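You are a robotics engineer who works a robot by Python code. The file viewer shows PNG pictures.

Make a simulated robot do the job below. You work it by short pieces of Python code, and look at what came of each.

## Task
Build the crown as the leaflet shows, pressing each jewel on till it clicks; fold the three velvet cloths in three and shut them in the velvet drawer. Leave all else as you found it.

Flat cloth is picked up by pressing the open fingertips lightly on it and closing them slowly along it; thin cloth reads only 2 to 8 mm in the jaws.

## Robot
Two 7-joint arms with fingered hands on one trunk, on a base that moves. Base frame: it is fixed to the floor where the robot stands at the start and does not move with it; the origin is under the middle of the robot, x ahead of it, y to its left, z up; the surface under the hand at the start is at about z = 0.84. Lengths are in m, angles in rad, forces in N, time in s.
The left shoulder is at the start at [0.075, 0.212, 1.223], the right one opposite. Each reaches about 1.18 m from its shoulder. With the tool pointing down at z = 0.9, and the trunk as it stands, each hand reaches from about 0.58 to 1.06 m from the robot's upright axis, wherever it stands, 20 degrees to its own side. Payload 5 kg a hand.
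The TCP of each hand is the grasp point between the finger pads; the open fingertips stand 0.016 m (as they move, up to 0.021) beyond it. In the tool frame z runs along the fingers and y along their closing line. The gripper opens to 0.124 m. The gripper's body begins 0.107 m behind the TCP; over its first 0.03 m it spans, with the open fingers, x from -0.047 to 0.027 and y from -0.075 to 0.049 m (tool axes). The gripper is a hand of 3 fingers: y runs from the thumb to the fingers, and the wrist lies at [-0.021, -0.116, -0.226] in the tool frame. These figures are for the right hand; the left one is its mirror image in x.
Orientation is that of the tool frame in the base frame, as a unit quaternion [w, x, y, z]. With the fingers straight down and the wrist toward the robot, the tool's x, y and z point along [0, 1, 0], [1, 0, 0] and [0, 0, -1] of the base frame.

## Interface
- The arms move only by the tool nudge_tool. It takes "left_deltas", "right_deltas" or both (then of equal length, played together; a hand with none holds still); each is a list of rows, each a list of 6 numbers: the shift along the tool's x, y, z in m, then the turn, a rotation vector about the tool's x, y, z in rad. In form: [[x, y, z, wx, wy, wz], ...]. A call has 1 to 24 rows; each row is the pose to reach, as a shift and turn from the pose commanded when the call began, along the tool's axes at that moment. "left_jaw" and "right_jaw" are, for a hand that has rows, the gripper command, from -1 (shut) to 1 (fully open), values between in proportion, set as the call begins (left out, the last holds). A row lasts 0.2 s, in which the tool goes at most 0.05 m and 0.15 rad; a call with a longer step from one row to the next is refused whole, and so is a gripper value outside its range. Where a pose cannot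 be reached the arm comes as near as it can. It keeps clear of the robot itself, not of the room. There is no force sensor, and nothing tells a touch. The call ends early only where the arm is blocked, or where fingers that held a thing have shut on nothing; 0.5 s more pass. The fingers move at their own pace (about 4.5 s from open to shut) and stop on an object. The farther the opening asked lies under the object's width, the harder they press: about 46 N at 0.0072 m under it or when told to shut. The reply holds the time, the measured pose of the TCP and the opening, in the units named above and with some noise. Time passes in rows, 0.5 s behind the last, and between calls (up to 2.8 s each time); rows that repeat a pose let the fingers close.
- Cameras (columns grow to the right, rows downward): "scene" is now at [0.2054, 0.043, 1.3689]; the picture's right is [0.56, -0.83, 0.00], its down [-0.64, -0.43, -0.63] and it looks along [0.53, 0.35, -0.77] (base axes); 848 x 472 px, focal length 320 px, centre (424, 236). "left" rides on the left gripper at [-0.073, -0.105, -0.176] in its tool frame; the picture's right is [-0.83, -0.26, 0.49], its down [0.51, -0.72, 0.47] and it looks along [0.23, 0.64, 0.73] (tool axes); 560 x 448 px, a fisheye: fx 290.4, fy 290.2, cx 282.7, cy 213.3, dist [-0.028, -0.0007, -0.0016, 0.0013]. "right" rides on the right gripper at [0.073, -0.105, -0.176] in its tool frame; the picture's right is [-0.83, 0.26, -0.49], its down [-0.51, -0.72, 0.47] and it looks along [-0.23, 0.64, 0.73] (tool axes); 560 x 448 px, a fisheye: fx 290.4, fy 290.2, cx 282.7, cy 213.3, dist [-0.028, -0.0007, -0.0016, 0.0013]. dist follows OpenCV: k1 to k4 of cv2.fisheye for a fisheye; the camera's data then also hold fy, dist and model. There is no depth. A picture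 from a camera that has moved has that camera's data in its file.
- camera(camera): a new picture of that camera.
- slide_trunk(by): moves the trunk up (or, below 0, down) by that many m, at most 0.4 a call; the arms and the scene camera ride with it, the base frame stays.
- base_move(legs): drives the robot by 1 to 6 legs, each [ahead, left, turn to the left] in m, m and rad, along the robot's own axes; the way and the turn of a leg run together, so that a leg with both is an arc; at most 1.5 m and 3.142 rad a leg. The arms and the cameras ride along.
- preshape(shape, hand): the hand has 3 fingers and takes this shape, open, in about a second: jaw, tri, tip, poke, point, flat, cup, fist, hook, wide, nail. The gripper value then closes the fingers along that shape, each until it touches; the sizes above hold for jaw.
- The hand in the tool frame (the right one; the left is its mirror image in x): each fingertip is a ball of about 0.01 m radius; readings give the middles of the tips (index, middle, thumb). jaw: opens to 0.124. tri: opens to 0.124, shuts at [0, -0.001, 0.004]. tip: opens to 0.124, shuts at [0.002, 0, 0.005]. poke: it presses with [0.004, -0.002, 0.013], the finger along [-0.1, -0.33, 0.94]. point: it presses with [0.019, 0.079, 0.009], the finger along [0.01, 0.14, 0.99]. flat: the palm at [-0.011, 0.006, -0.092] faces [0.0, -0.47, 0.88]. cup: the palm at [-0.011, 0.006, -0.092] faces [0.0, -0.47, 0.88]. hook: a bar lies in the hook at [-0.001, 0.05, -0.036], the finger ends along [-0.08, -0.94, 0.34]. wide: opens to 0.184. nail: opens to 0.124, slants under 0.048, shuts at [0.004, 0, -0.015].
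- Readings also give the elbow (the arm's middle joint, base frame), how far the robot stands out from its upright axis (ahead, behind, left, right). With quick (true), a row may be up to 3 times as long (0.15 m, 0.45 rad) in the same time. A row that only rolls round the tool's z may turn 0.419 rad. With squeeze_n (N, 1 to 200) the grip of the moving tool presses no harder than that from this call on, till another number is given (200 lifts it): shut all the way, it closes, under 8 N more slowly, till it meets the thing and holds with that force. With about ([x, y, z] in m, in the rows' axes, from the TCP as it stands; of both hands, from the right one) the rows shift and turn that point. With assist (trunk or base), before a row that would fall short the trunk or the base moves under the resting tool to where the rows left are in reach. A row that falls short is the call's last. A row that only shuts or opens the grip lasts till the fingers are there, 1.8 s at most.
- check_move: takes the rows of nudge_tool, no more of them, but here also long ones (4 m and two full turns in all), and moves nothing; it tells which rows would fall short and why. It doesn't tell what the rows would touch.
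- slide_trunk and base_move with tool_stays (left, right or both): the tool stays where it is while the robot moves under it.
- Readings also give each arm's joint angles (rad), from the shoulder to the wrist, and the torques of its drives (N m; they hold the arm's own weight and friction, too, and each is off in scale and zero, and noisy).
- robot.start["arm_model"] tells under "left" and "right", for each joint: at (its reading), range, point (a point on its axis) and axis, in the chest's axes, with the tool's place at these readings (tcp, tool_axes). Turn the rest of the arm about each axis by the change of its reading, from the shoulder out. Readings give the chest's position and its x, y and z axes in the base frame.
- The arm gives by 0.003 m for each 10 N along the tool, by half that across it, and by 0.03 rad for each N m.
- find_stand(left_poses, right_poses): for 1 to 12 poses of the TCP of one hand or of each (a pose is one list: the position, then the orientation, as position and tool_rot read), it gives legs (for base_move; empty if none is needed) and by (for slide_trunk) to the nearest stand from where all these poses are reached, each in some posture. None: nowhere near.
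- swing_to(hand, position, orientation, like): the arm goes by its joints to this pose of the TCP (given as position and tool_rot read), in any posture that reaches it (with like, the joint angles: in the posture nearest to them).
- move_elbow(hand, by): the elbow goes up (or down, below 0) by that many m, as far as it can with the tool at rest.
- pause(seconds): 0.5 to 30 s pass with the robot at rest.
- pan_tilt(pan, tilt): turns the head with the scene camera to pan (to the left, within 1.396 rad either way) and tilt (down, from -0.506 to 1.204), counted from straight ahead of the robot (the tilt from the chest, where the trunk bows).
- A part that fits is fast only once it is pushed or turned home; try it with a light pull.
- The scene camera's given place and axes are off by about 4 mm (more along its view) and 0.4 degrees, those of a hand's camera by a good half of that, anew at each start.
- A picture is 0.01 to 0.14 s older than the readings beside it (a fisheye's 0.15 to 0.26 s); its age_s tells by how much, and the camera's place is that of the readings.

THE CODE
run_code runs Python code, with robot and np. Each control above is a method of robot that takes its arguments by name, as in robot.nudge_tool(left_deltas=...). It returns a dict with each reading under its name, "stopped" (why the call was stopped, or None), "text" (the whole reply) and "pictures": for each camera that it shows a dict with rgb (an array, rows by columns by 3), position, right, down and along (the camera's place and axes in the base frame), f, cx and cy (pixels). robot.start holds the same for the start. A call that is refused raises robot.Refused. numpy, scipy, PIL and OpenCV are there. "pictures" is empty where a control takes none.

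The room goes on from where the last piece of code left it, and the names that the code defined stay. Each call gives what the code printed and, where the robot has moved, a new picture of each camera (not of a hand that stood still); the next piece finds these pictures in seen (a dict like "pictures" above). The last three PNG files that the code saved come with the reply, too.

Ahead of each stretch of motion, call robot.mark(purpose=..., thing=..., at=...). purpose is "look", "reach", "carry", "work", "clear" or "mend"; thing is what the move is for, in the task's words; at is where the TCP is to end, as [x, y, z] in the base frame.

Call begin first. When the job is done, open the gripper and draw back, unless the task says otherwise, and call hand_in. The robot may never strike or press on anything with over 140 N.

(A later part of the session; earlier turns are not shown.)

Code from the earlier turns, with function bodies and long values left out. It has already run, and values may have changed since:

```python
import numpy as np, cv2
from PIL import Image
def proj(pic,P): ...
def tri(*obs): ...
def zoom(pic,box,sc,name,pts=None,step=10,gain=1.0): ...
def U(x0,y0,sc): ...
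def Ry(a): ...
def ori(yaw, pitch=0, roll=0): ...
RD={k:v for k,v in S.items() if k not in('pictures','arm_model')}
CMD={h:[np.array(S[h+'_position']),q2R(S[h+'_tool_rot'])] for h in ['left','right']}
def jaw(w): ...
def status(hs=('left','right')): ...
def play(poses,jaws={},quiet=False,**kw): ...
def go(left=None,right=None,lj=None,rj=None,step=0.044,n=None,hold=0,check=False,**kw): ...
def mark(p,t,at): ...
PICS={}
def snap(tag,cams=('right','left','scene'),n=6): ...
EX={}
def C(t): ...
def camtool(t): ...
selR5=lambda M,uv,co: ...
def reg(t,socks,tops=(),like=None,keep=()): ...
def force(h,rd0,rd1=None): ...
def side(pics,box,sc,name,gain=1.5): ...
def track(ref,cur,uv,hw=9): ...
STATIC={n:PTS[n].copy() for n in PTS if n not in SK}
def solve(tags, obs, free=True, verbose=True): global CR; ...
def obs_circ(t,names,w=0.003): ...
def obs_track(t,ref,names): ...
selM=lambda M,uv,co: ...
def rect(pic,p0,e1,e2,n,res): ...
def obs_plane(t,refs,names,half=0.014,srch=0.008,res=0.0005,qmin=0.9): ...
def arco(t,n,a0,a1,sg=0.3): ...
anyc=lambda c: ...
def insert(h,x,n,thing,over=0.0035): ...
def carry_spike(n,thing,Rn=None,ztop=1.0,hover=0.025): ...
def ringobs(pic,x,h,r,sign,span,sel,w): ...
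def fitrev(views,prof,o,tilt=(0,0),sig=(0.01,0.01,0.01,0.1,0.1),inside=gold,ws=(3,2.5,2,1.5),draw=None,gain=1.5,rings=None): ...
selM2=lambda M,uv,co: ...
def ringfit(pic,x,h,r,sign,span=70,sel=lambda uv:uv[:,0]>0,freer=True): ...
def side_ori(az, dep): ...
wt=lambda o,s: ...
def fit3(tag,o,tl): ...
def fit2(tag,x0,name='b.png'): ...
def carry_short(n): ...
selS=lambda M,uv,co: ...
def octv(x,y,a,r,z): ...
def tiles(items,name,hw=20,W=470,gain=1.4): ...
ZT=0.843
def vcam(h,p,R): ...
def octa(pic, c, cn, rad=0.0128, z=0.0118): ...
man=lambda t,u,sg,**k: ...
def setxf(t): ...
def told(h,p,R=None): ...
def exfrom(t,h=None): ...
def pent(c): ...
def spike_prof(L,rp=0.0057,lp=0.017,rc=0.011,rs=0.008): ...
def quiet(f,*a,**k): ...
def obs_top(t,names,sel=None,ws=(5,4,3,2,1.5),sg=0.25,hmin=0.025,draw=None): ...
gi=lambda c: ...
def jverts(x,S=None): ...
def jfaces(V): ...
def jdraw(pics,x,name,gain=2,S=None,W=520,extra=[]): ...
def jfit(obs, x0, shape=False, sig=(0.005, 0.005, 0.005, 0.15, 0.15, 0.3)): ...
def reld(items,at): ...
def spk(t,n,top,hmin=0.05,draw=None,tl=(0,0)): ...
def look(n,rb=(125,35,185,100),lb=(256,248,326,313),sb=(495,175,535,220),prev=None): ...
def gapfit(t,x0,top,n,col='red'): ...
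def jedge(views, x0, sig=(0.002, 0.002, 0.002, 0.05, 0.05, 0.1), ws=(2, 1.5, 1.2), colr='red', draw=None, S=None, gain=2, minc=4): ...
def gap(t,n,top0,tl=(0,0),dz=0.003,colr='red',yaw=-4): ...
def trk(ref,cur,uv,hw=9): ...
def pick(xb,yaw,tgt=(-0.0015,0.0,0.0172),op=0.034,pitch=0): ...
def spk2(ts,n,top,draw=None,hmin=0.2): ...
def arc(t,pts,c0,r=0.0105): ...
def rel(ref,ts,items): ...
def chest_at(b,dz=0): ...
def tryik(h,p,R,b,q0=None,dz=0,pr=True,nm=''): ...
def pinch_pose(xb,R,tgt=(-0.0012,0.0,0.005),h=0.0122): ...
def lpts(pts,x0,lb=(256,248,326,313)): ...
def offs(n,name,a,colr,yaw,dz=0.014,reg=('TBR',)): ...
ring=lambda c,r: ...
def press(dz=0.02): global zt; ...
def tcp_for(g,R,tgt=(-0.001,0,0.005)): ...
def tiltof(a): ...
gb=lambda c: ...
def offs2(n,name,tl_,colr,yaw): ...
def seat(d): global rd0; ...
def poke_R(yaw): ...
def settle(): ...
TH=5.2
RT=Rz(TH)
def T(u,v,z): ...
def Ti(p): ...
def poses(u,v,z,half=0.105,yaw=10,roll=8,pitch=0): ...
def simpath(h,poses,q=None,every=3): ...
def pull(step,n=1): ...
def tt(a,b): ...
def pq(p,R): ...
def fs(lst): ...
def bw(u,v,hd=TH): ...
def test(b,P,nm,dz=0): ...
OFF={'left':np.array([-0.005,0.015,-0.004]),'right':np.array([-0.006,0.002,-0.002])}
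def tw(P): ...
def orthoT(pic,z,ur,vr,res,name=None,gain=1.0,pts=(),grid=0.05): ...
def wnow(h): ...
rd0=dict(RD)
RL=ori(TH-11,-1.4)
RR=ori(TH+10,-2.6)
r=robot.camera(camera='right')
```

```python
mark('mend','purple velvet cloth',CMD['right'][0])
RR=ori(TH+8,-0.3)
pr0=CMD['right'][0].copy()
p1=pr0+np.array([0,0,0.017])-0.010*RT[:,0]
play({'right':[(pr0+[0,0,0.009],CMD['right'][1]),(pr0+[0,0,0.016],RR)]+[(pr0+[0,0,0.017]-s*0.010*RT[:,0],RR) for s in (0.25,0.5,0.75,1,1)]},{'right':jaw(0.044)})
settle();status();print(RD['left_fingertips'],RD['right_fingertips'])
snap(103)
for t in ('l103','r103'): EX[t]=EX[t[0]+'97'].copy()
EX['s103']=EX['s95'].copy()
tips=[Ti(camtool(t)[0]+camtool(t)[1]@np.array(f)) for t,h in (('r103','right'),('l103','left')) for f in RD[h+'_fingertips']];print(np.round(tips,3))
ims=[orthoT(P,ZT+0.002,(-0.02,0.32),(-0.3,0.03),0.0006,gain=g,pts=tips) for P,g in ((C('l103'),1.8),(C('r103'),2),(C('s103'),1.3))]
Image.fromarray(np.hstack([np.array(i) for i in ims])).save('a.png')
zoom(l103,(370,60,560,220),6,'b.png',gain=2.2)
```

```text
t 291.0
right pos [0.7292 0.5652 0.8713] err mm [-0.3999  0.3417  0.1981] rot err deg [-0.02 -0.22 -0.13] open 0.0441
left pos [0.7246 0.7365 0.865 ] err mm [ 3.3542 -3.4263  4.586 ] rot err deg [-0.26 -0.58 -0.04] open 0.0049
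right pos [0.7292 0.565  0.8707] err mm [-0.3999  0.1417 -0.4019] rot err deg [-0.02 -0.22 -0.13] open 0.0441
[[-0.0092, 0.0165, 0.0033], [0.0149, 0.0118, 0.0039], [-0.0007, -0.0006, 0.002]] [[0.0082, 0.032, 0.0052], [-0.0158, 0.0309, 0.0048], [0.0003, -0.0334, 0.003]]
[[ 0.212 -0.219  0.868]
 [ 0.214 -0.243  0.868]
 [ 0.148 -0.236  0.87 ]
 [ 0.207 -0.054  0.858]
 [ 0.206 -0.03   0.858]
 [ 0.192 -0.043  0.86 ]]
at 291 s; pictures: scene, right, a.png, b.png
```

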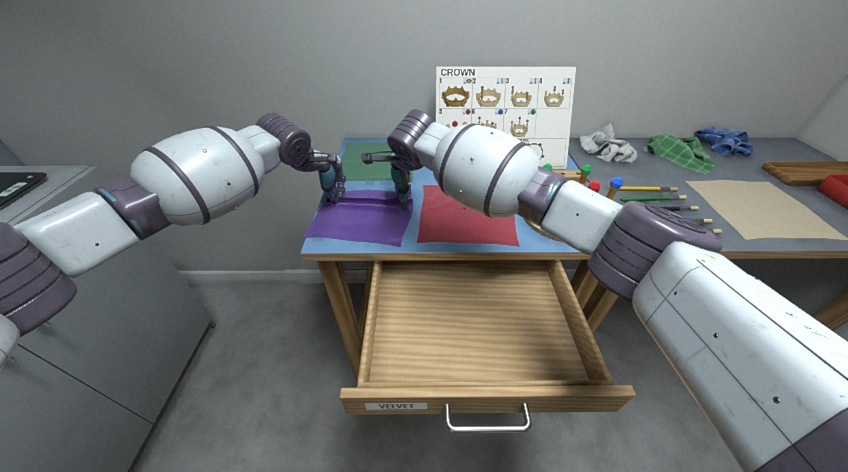

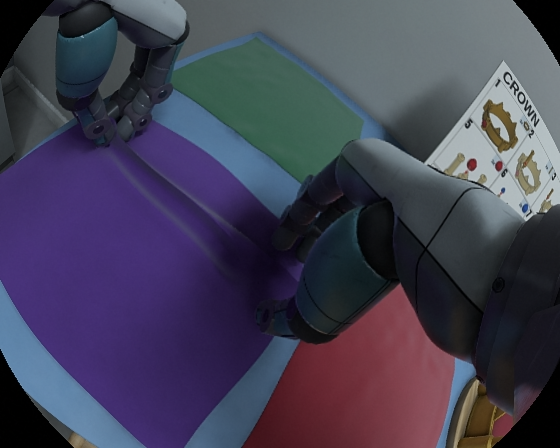

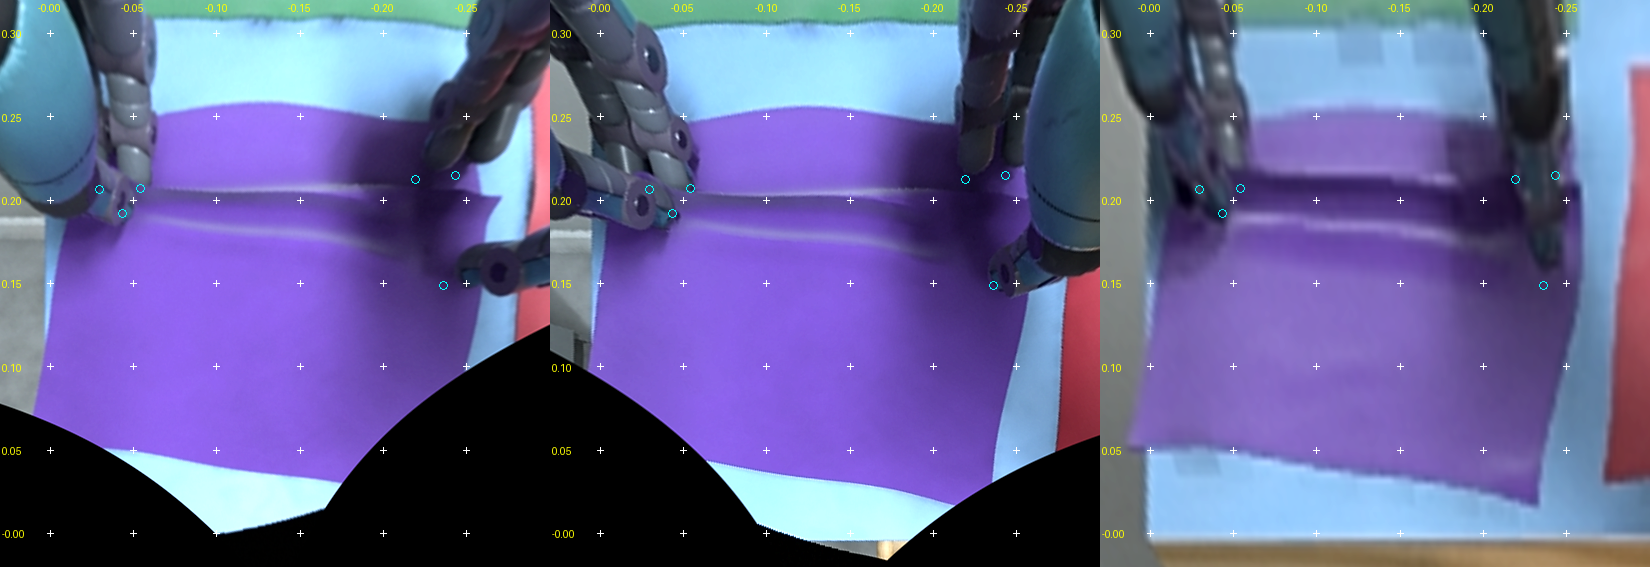

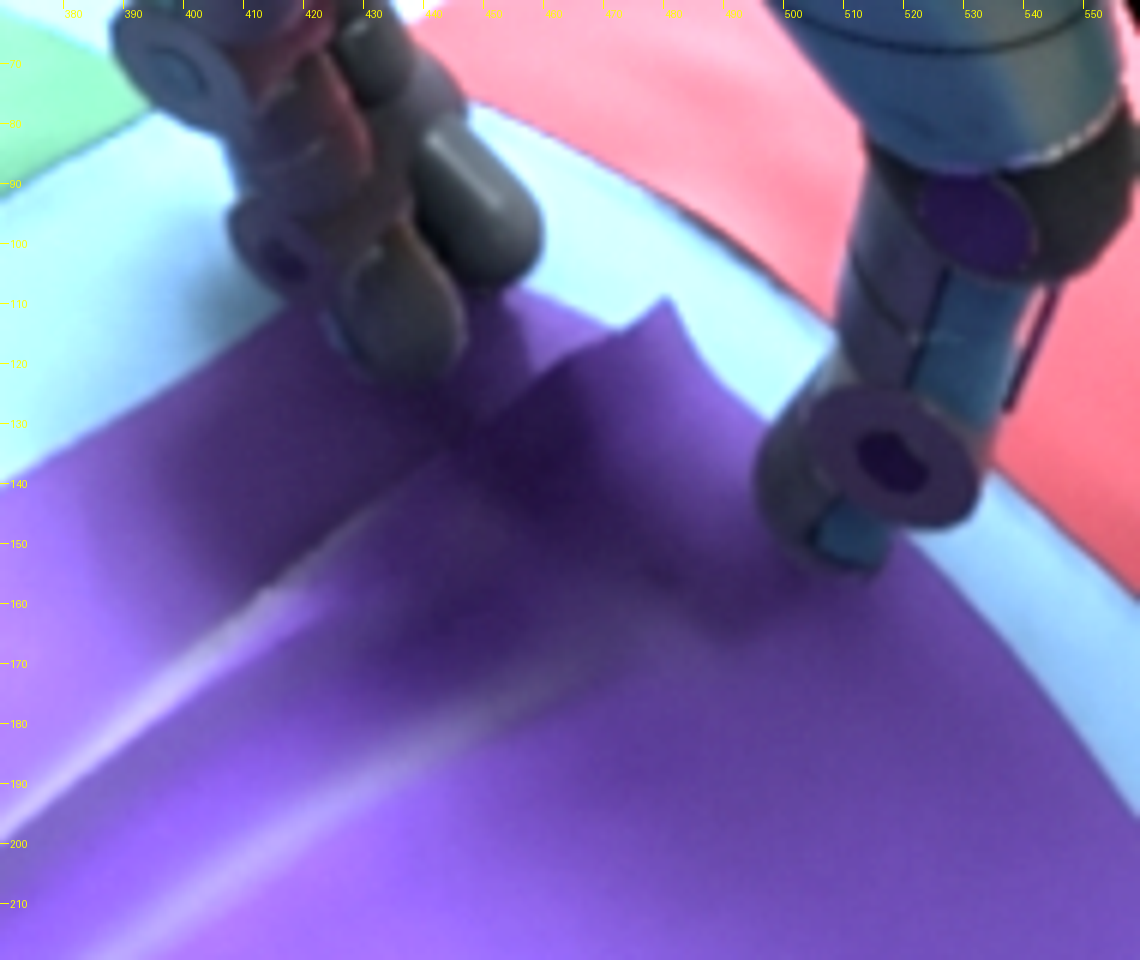

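```python
rd1=dict(RD)
p=CMD['right'][0].copy(); p[2]=0.8565
RR=ori(TH+8,-0.4)
go(right=[(p,RR)],n=3)
force('right',rd1);print(RD['right_fingertips'])
log=[]
play({'right':[(p,RR)]*5},{'right':-1},squeeze_n=7)
print(RD['right_fingertips'],RD['left_opening'],RD['left_fingertips']);force('right',rd1)
snap(104,n=1)
zoom(l104,(370,60,560,220),6,'b.png',gain=2.2)
```

```text
t 292.3
right pos [0.7301 0.565  0.8612] err mm [0.5001 0.1417 4.7   ] rot err deg [ 0.11 -0.55 -0.22] open 0.0441
push force on the world ~ [ 0.9  1.  -8.6] dtau [-6.75 -0.7  -4.11 -1.69  0.39 -0.55 -0.28]
[[0.0081, 0.0312, 0.005], [-0.0158, 0.0309, 0.0048], [0.0003, -0.0334, 0.003]]
t 295.9
right pos [0.7296 0.5656 0.8619] err mm [0.0001 0.7417 5.4   ] rot err deg [ 0.05 -0.07  0.03] open 0.0
[[0.0088, 0.0079, 0.0047], [-0.0151, 0.0055, 0.0065], [0.0003, -0.0107, 0.0047]] 0.0049 [[-0.0092, 0.0165, 0.0033], [0.015, 0.0117, 0.0036], [-0.0007, -0.0006, 0.002]]
push force on the world ~ [ 0.2  0.6 -9.2] dtau [-7.43 -0.43 -4.53 -1.89  0.53 -0.77 -0.2 ]
at 296 s; pictures: scene, right, b.png
```

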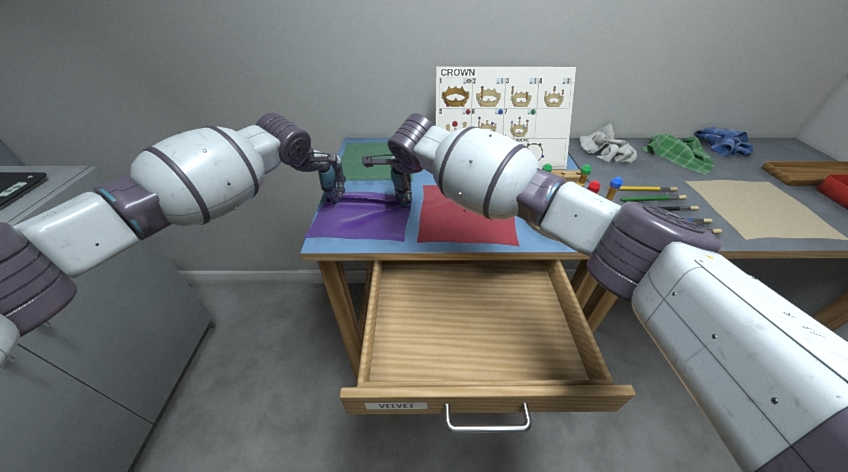

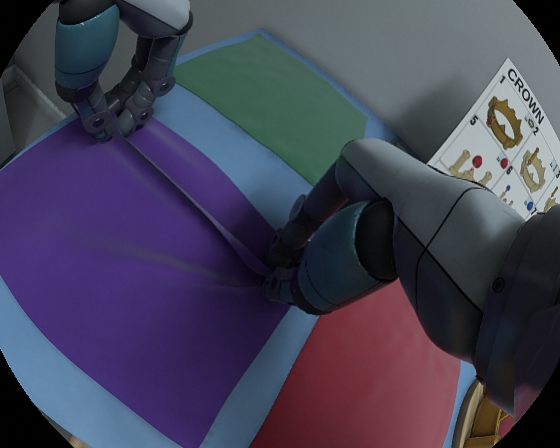

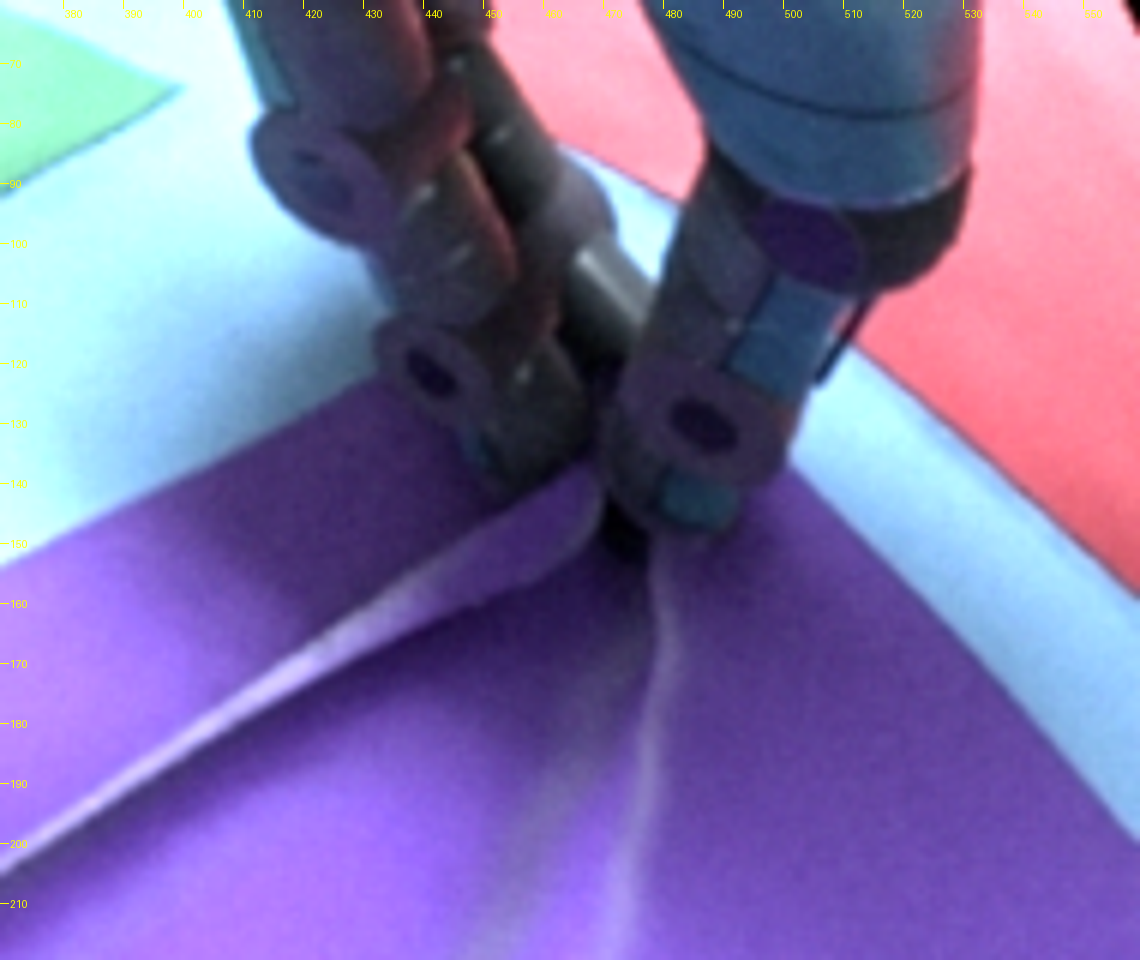

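```python
mark('carry','purple velvet cloth',T(-0.185,-0.46,0.92))
print({h:Ti(wnow(h)).round(4) for h in OFF})
def cmdT(h,u,v,z): return T(u,v,z)-OFF[h]
wl=[(cmdT('left',0.186,-0.043,0.885),ori(TH-10,-1)),cmdT('left',0.178,-0.045,0.915)]
wr=[(cmdT('right',0.180,-0.232,0.883),ori(TH+8,-0.4)),cmdT('right',0.178,-0.234,0.913)]
go(left=wl,right=wr,step=0.012,squeeze_n=16)
print(RD['left_fingertips'],RD['right_fingertips'])
settle();snap(105)
zoom(s105,(280,100,460,265),6,'a.png',gain=1.3)
```

```text
{'left': array([ 0.192 , -0.0424,  0.8622]), 'right': array([ 0.1821, -0.2313,  0.8643])}
t 298.2
left pos [0.714  0.7314 0.9152] err mm [ 3.5654 -1.317  -2.714 ] rot err deg [ 0.2   0.05 -0.15] open 0.0034
right pos [0.726  0.5625 0.9099] err mm [ 0.2024 -0.004  -0.7019] rot err deg [-0.04  0.    0.04] open 0.0
[[-0.0089, 0.0165, 0.0037], [0.0163, 0.0118, 0.0036], [-0.0007, -0.0006, 0.002]] [[0.0073, 0.0066, 0.0049], [-0.0159, 0.0045, 0.0047], [-0.0002, -0.0106, 0.0042]]
at 299 s; pictures: scene, right, left, a.png
```

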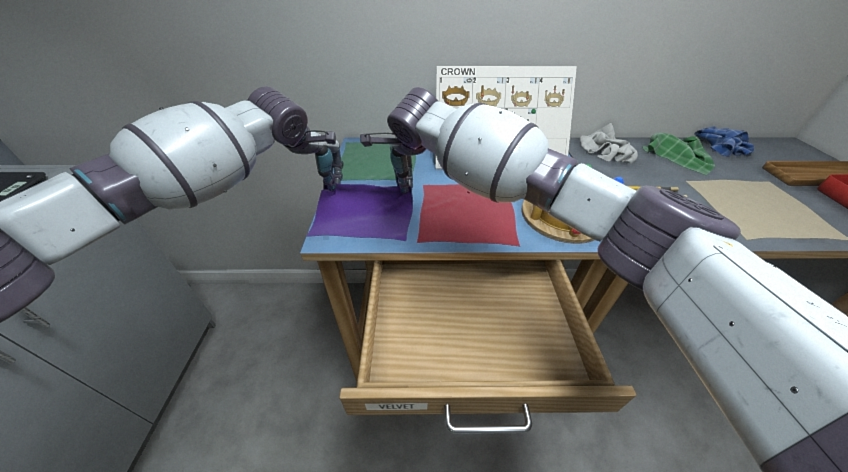

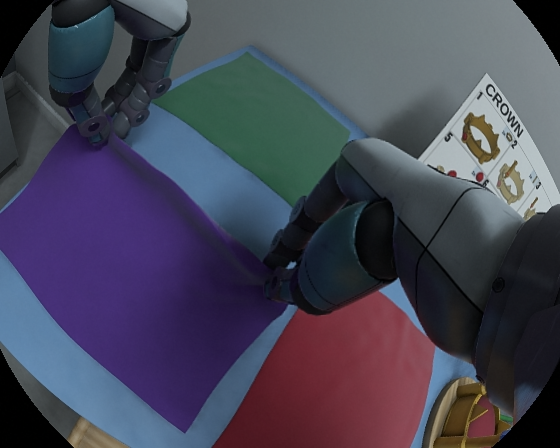

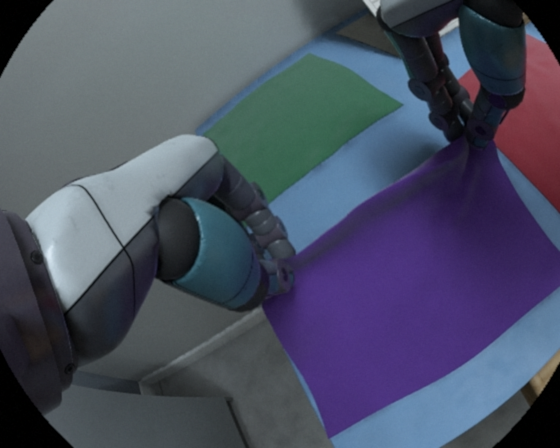

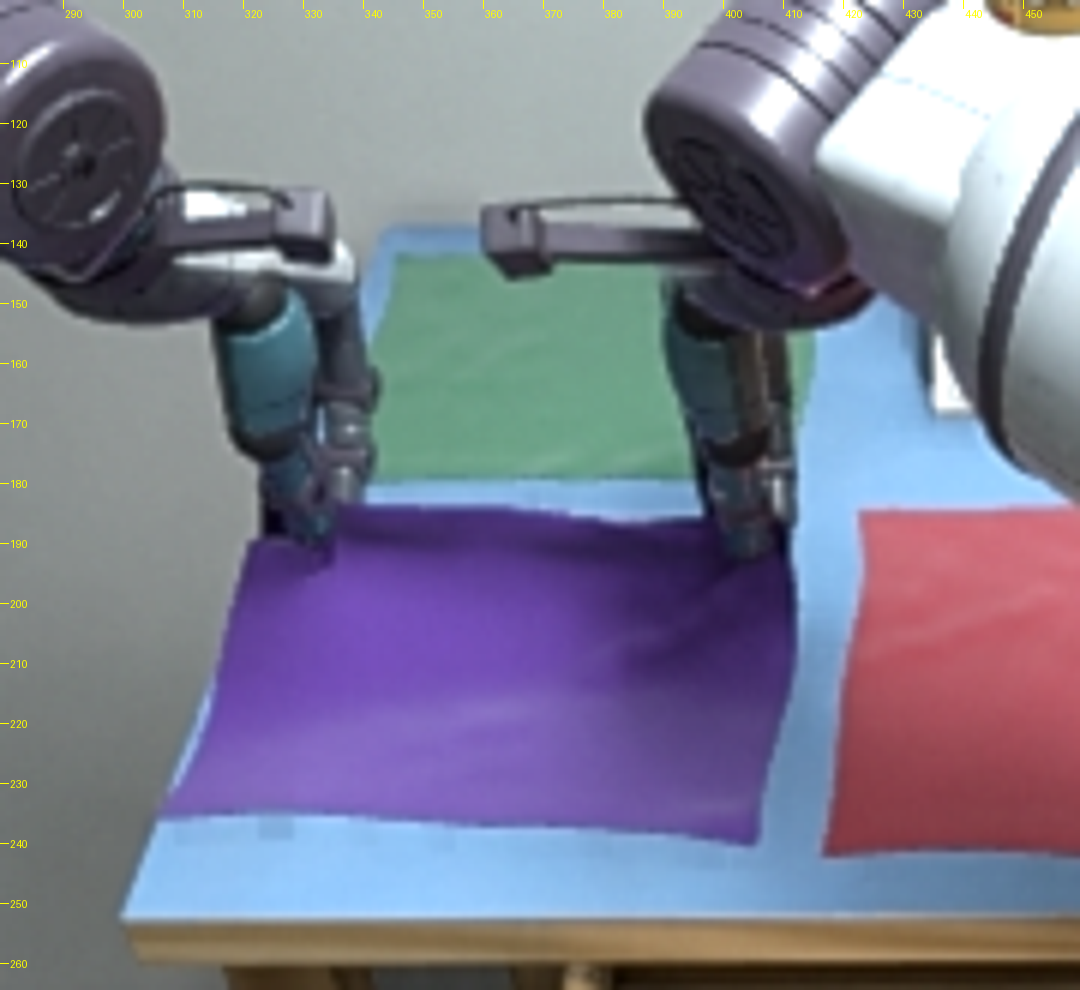

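```python
setxf('l97');setxf('r97')
for h,pts in (('left',[T(-0.0875,-0.1476,1.07),T(-0.18,-0.27,0.92),T(-0.22,-0.27,0.77)]),('right',[T(-0.18,-0.46,0.92),T(-0.22,-0.46,0.77)])):
    for p in pts: print(h,(p-told(h,p)).round(4))
OFFN={'left':np.array([-0.002,0.009,-0.002]),'right':np.array([-0.006,0.0,0.001])}
OFFF={h:OFF[h].copy() for h in OFF}
def off(h,u):
    s=np.clip((u+0.18)/(0.19+0.18),0,1.6); return OFFN[h]+(OFFF[h]-OFFN[h])*s
RH0={'left':ori(TH-10,-1),'right':ori(TH+8,-0.4)}
LAGL=np.array([0.003,-0.001,-0.002])
def pair(u,v,z,pitch=0,half=0.094,du=(0,0),dz=(0,0)):
    M=RT@Ry(-pitch)@RT.T
    return {'left':(T(u+du[0],v+half,z+dz[0])-off('left',u)-LAGL,M@RH0['left']),'right':(T(u+du[1],v-half,z+dz[1])-off('right',u),M@RH0['right'])}
def go2(lst,**kw): return go(left=[P['left'] for P in lst],right=[P['right'] for P in lst],**kw)
DU=(-0.005,0.0)
W=[pair(0.12,-0.145,0.985,-2,du=DU),pair(0.04,-0.175,1.035,-5,du=DU),pair(-0.08,-0.29,1.03,-10,du=DU),pair(-0.15,-0.36,0.985,-13,du=DU),pair(-0.168,-0.37,0.93,-15,du=DU)]
go2(W,check=True,step=0.03)
W2=W+[pair(-0.19,-0.37,0.895,-15),pair(-0.265,-0.37,0.825,-15),pair(-0.21,-0.37,0.775,-25)]
go2(W2,check=True)
```

```text
left [-0.0028  0.0119 -0.0001]
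left [-0.0009  0.0096  0.0008]
left [-0.0023  0.0084  0.0012]
right [-0.0052 -0.0004  0.0055]
right [-0.006  -0.0012  0.0057]
20 rows: every row is in reach
left fingertips at the last pose, as now bent (base frame): [[0.39, 0.471, 0.924], [0.388, 0.495, 0.924], [0.374, 0.48, 0.93]]
right fingertips at the last pose, as now bent (base frame): [[0.405, 0.312, 0.923], [0.408, 0.288, 0.923], [0.391, 0.301, 0.928]]
19 rows: every row is in reach
left fingertips at the last pose, as now bent (base frame): [[0.351, 0.468, 0.767], [0.349, 0.492, 0.767], [0.337, 0.477, 0.776]]
right fingertips at the last pose, as now bent (base frame): [[0.362, 0.309, 0.767], [0.365, 0.285, 0.767], [0.349, 0.297, 0.775]]
at 299 s; pictures: scene
```

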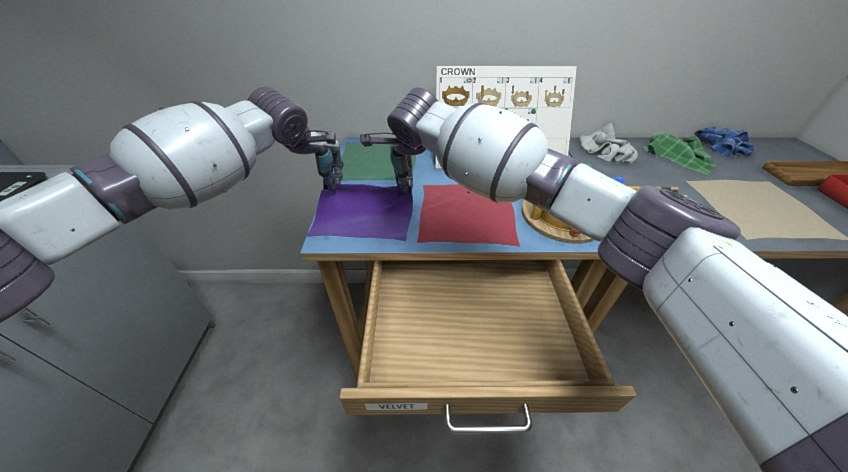

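```python
DU=(-0.008,0.0)
W=[pair(0.12,-0.145,0.985,-2,du=DU),pair(0.04,-0.175,1.035,-5,du=DU),pair(-0.08,-0.29,1.03,-10,du=DU),pair(-0.15,-0.36,0.985,-13,du=DU),pair(-0.168,-0.37,0.93,-15,du=DU)]
go2(W,step=0.028)
settle();snap(106);status();print(RD['left_fingertips'],RD['right_fingertips'])
zoom(s106,(330,150,650,430),4,'a.png',gain=1.2)
```

```text
t 303.4
left pos [0.3734 0.4796 0.9315] err mm [ 3.4636 -1.757  -2.5296] rot err deg [ 0.32  0.21 -0.05] open 0.0034
right pos [0.4018 0.3035 0.9287] err mm [ 0.0446  0.352  -0.2547] rot err deg [ 0.16 -0.09 -0.11] open 0.0
left pos [0.3735 0.4797 0.9314] err mm [ 3.5636 -1.657  -2.6296] rot err deg [ 0.24  0.14 -0.04] open 0.0034
right pos [0.4015 0.3032 0.9283] err mm [-0.2554  0.052  -0.6547] rot err deg [ 0.16 -0.09 -0.11] open 0.0
[[-0.0089, 0.0165, 0.0037], [0.0163, 0.0118, 0.0036], [-0.0007, -0.0006, 0.002]] [[0.0073, 0.0066, 0.0049], [-0.0159, 0.0045, 0.0047], [-0.0002, -0.0106, 0.0042]]
at 304 s; pictures: scene, right, left, a.png
```

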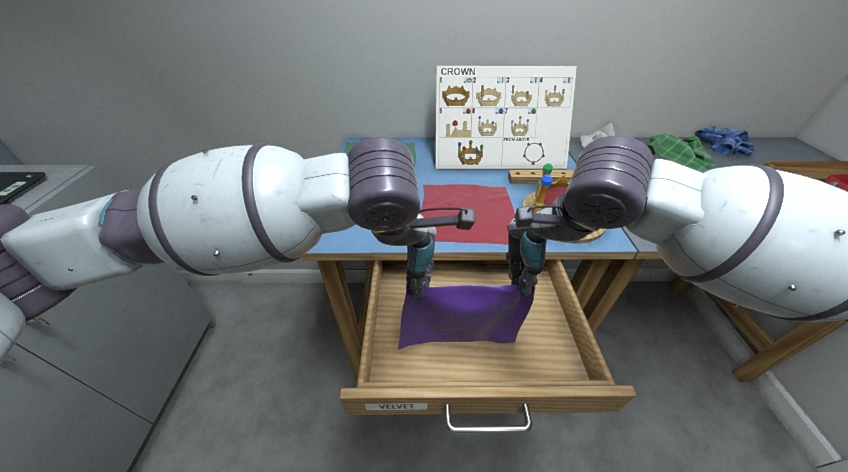

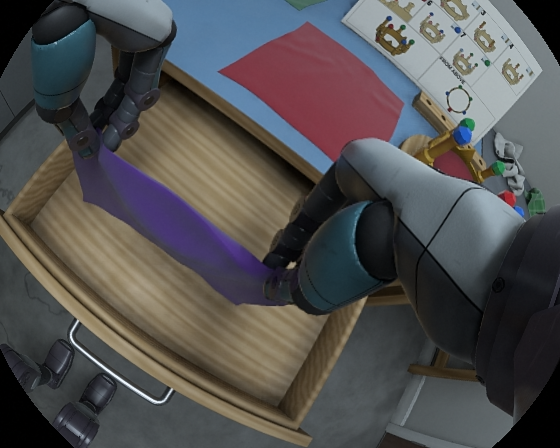

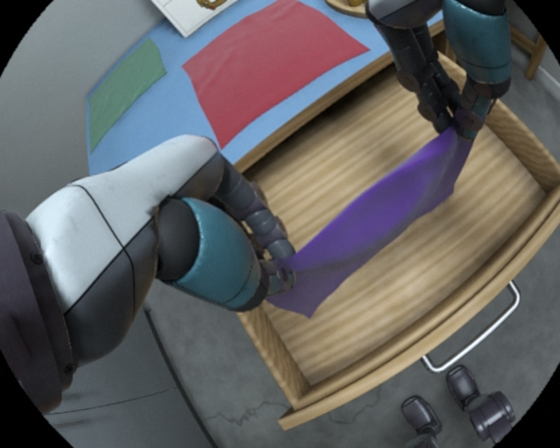

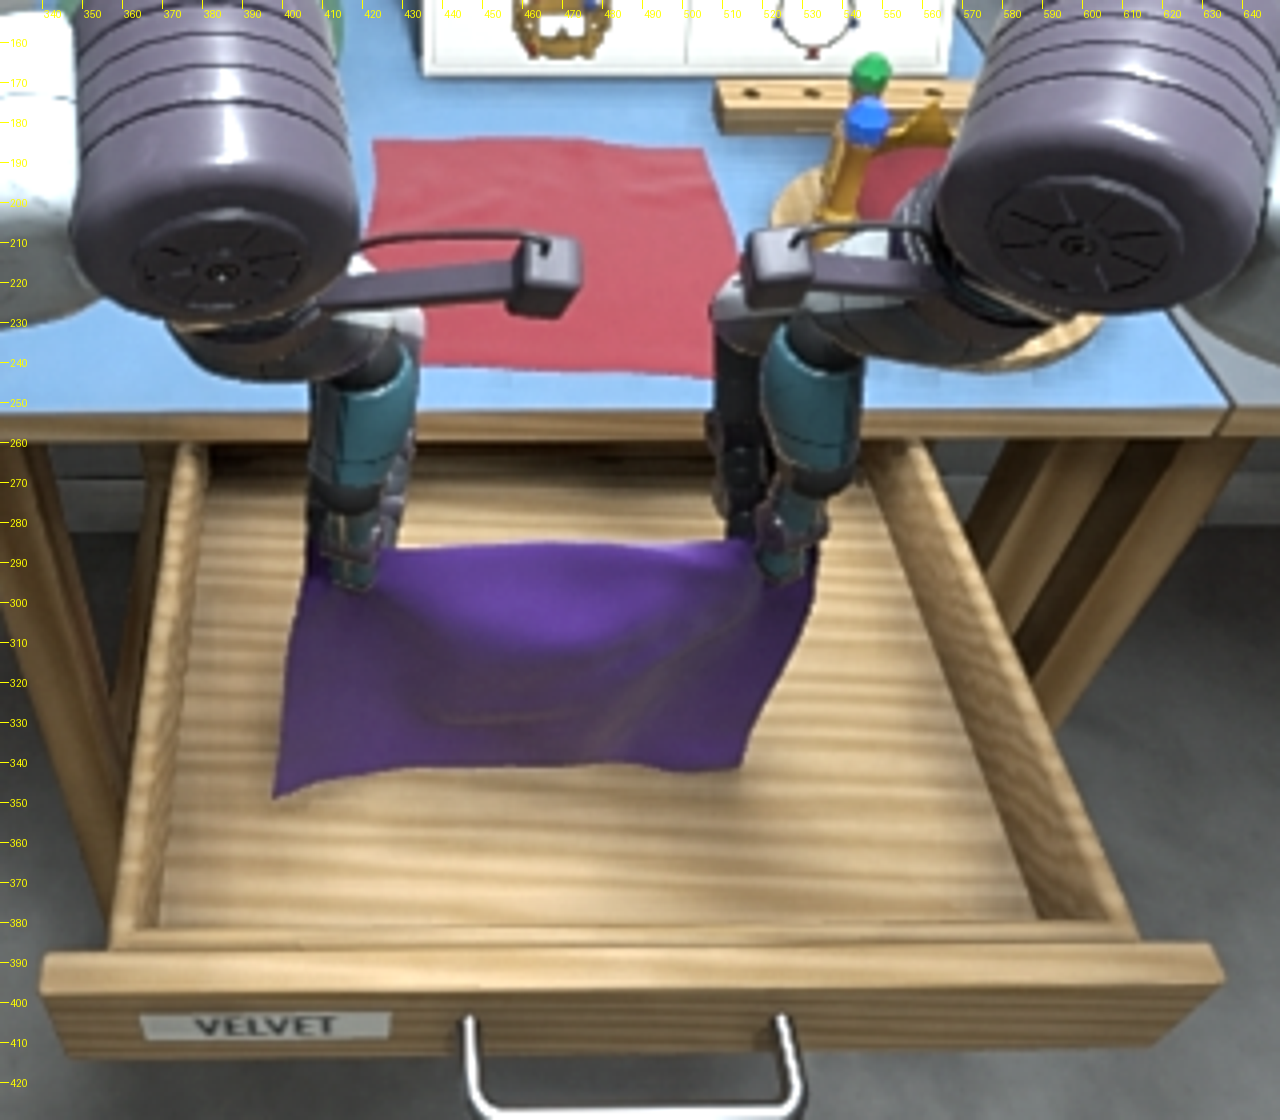

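```python
STATIC['dwl']=T(-0.2857,-0.1791,0.8035);STATIC['dwr']=T(-0.2845,-0.618,0.8035)
names=[k+str(i) for k in('red','green') for i in range(4)]+['tc','lbl','dwl','dwr']
EX['s106']=EX['s95'].copy()
for t,nm in (('l106','a.png'),('r106','b.png')):
    exfrom(t)
    P=C(t); pts=[proj(P,STATIC[n]) for n in names]
    zoom(PICS[t],(0,0,560,448),3,nm,pts=pts,step=20,gain=1.4)
```

```text
at 304 s; pictures: a.png, b.png
```

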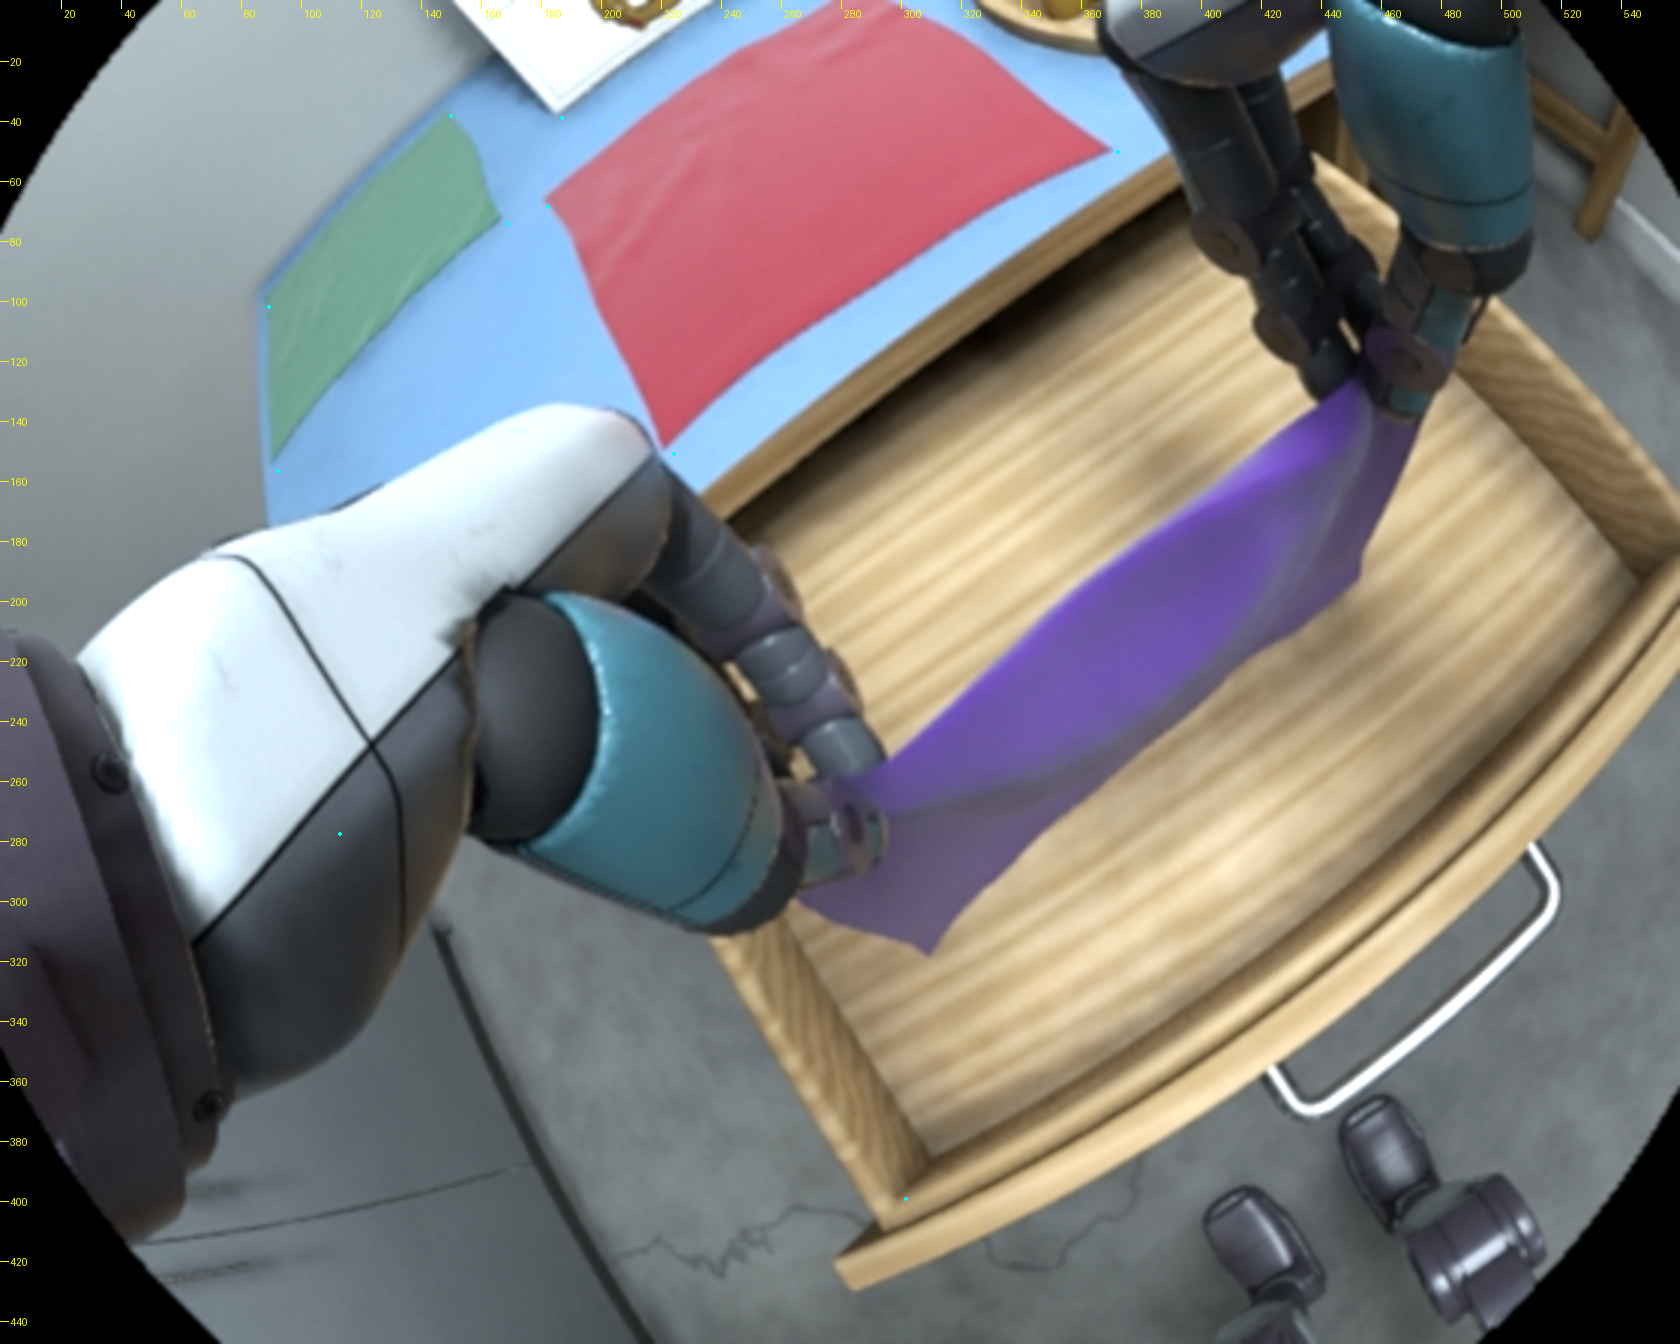

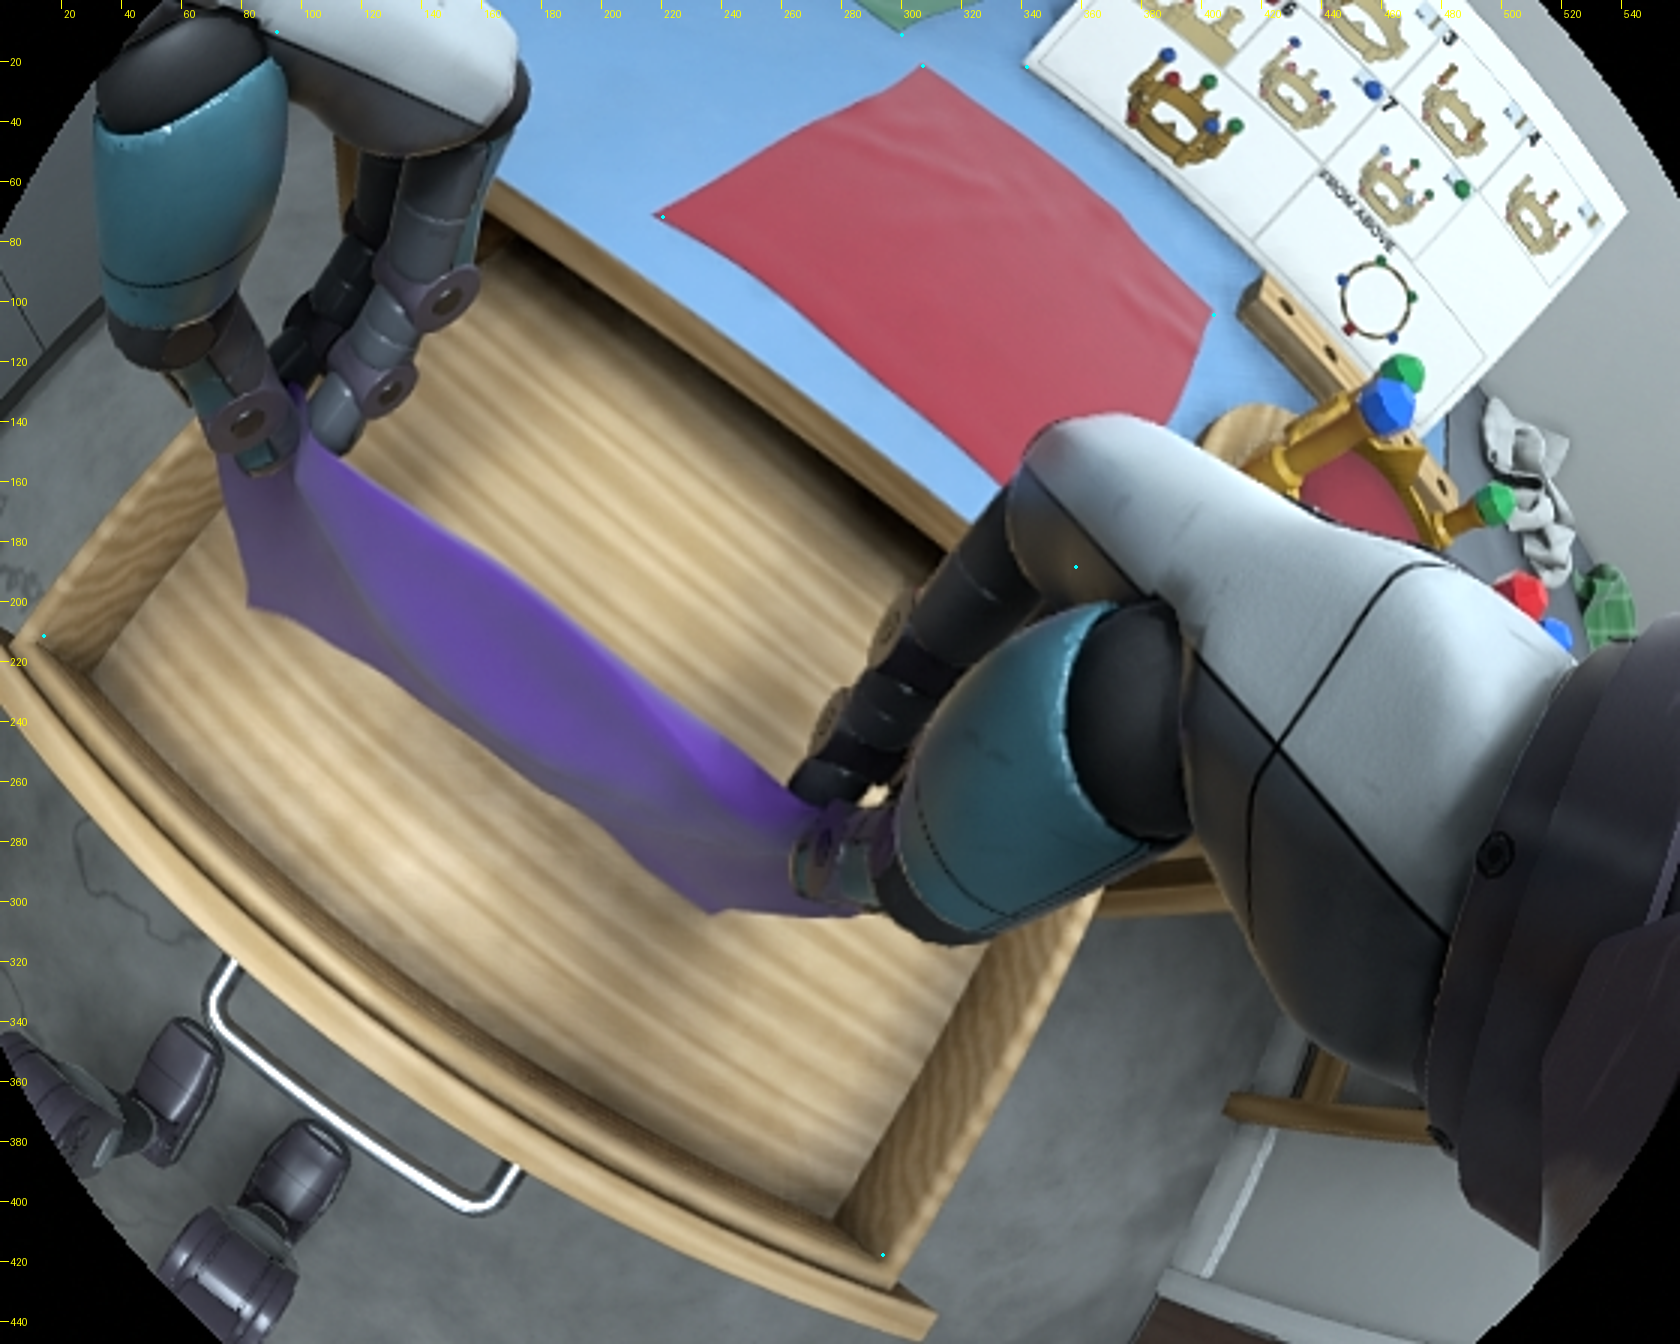

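```python
u=U(0,0,3)
obs=man('l106',u,0.8,red0=(1113,149),red1=(664,449),red2=(544,199),green0=(501,217),green1=(273,465),green3=(449,112),lbl=(556,115),dwl=(897,1200))
obs+=man('r106',u,0.8,red1=(651,214),red2=(923,63),red3=(1211,310),green0=(899,31),lbl=(1022,64),dwl=(36,640),dwr=(883,1261))
solve(['r106','l106'],obs,free=False)
def tr(*a):
    r=tri(*a); return Ti(r[0]).round(4),r[1]
Lp,Rp,S=C('l106'),C('r106'),C('s106'); us=U(330,150,4)
print('A left',tr((Lp,*u(931,957)),(Rp,*u(248,606)),(S,*us(273,798))))
print('A right',tr((Lp,*u(1360,577)),(Rp,*u(709,913)),(S,*us(741,767))))
print('floor fl',tr((Lp,*u(931,1157)),(Rp,*u(95,676))))
print('floor fr',tr((Lp,*u(1640,580)),(Rp,*u(833,1216))))
print('panel tl',tr((Lp,*u(853,1290)),(S,*us(40,993))),'tr',tr((Rp,*u(921,1341)),(S,*us(1226,981))))
for t,h in (('r106','right'),('l106','left')):
    pw,Rw=camtool(t); print(h,'world',Ti(pw).round(4),'world-told',(pw-RD[h+'_position']).round(4),'z axis',(RT.T@Rw[:,2]).round(3), 'tips',[Ti(pw+Rw@np.array(f)).round(4).tolist() for f in RD[h+'_fingertips']])
```

```text
crown moved [0. 0. 0.] ex {'r106': [-1.4, -0.8, 2.8, -3.5, 5.1, 0.0], 'l106': [2.0, 8.5, -1.6, -7.6, 12.5, 29.5]}
res [('l106', 'red0', [0.2, -0.4]), ('l106', 'red1', [0.6, -0.2]), ('l106', 'red2', [-0.5, 1.0]), ('l106', 'green0', [0.4, 0.6]), ('l106', 'green3', [-0.7, -0.3]), ('l106', 'lbl', [0.6, -0.5]), ('l106', 'dwl', [-0.5, -0.1]), ('r106', 'red1', [1.6, 0.1]), ('r106', 'red2', [-1.6, -0.1]), ('r106', 'red3', [0.4, 0.5]), ('r106', 'green0', [-0.6, 0.2]), ('r106', 'lbl', [0.4, -0.3])]
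A left (array([-0.204 , -0.2351,  0.7646]), [0.0008, 0.0019, 0.0014])
A right (array([-0.1849, -0.4816,  0.7621]), [0.0015, 0.0003, 0.0012])
floor fl (array([-0.2875, -0.1662,  0.7163]), [0.0, 0.0])
floor fr (array([-0.2825, -0.6163,  0.7467]), [0.0001, 0.0001])
panel tl (array([-0.3144, -0.1425,  0.8095]), [0.0001, 0.0001]) tr (array([-0.3137, -0.6522,  0.8129]), [0.0007, 0.0007])
right world [-0.1649 -0.4658  0.931 ] world-told [-0.0025 -0.0015  0.0027] z axis [-0.269 -0.001 -0.963] tips [[-0.1608, -0.4576, 0.9248], [-0.1597, -0.4809, 0.9247], [-0.1761, -0.4674, 0.9297]]
left world [-0.1757 -0.2774  0.9286] world-told [-0.0023  0.0086 -0.0028] z axis [-0.29  -0.007 -0.957] tips [[-0.1624, -0.2887, 0.9208], [-0.1633, -0.263, 0.921], [-0.1769, -0.278, 0.9269]]
at 304 s; pictures: none, as the robot has not moved
```

```python
ZF=0.745
OFFN={'left':np.array([-0.0023,0.0086,-0.0028]),'right':np.array([-0.0025,-0.0015,0.0027])}
DU=(-0.008,0.0)
W=[pair(-0.135,-0.37,0.922,2,du=DU),pair(-0.108,-0.37,0.909,14,du=DU),pair(-0.075,-0.37,0.884,20,du=DU),pair(-0.04,-0.37,0.848,22,du=DU)]
go2(W+[pair(-0.04,-0.37,0.83,22,du=DU),pair(-0.098,-0.37,0.775,30,du=DU)],check=True)
mark('work','purple velvet cloth',T(-0.098,-0.464,0.775))
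go2(W,step=0.014)
settle();snap(107);status()
zoom(s107,(330,150,650,430),4,'a.png',gain=1.2)
```

```text
10 rows: every row is in reach
left fingertips at the last pose, as now bent (base frame): [[0.46, 0.476, 0.781], [0.457, 0.5, 0.781], [0.444, 0.484, 0.775]]
right fingertips at the last pose, as now bent (base frame): [[0.476, 0.32, 0.771], [0.478, 0.296, 0.771], [0.462, 0.309, 0.764]]
t 308.9
left pos [0.5024 0.4881 0.8502] err mm [ 2.6976 -1.6123 -2.6431] rot err deg [0.23 0.19 0.03] open 0.0034
right pos [0.5273 0.3152 0.8446] err mm [ 0.1356 -0.1037 -0.8142] rot err deg [-0.15 -0.02  0.01] open 0.0
left pos [0.5023 0.488  0.8503] err mm [ 2.5976 -1.7123 -2.5431] rot err deg [0.23 0.19 0.03] open 0.0034
right pos [0.5271 0.3151 0.8447] err mm [-0.0644 -0.2037 -0.7142] rot err deg [-0.13 -0.18  0.01] open 0.0
at 309 s; pictures: scene, right, left, a.png
```

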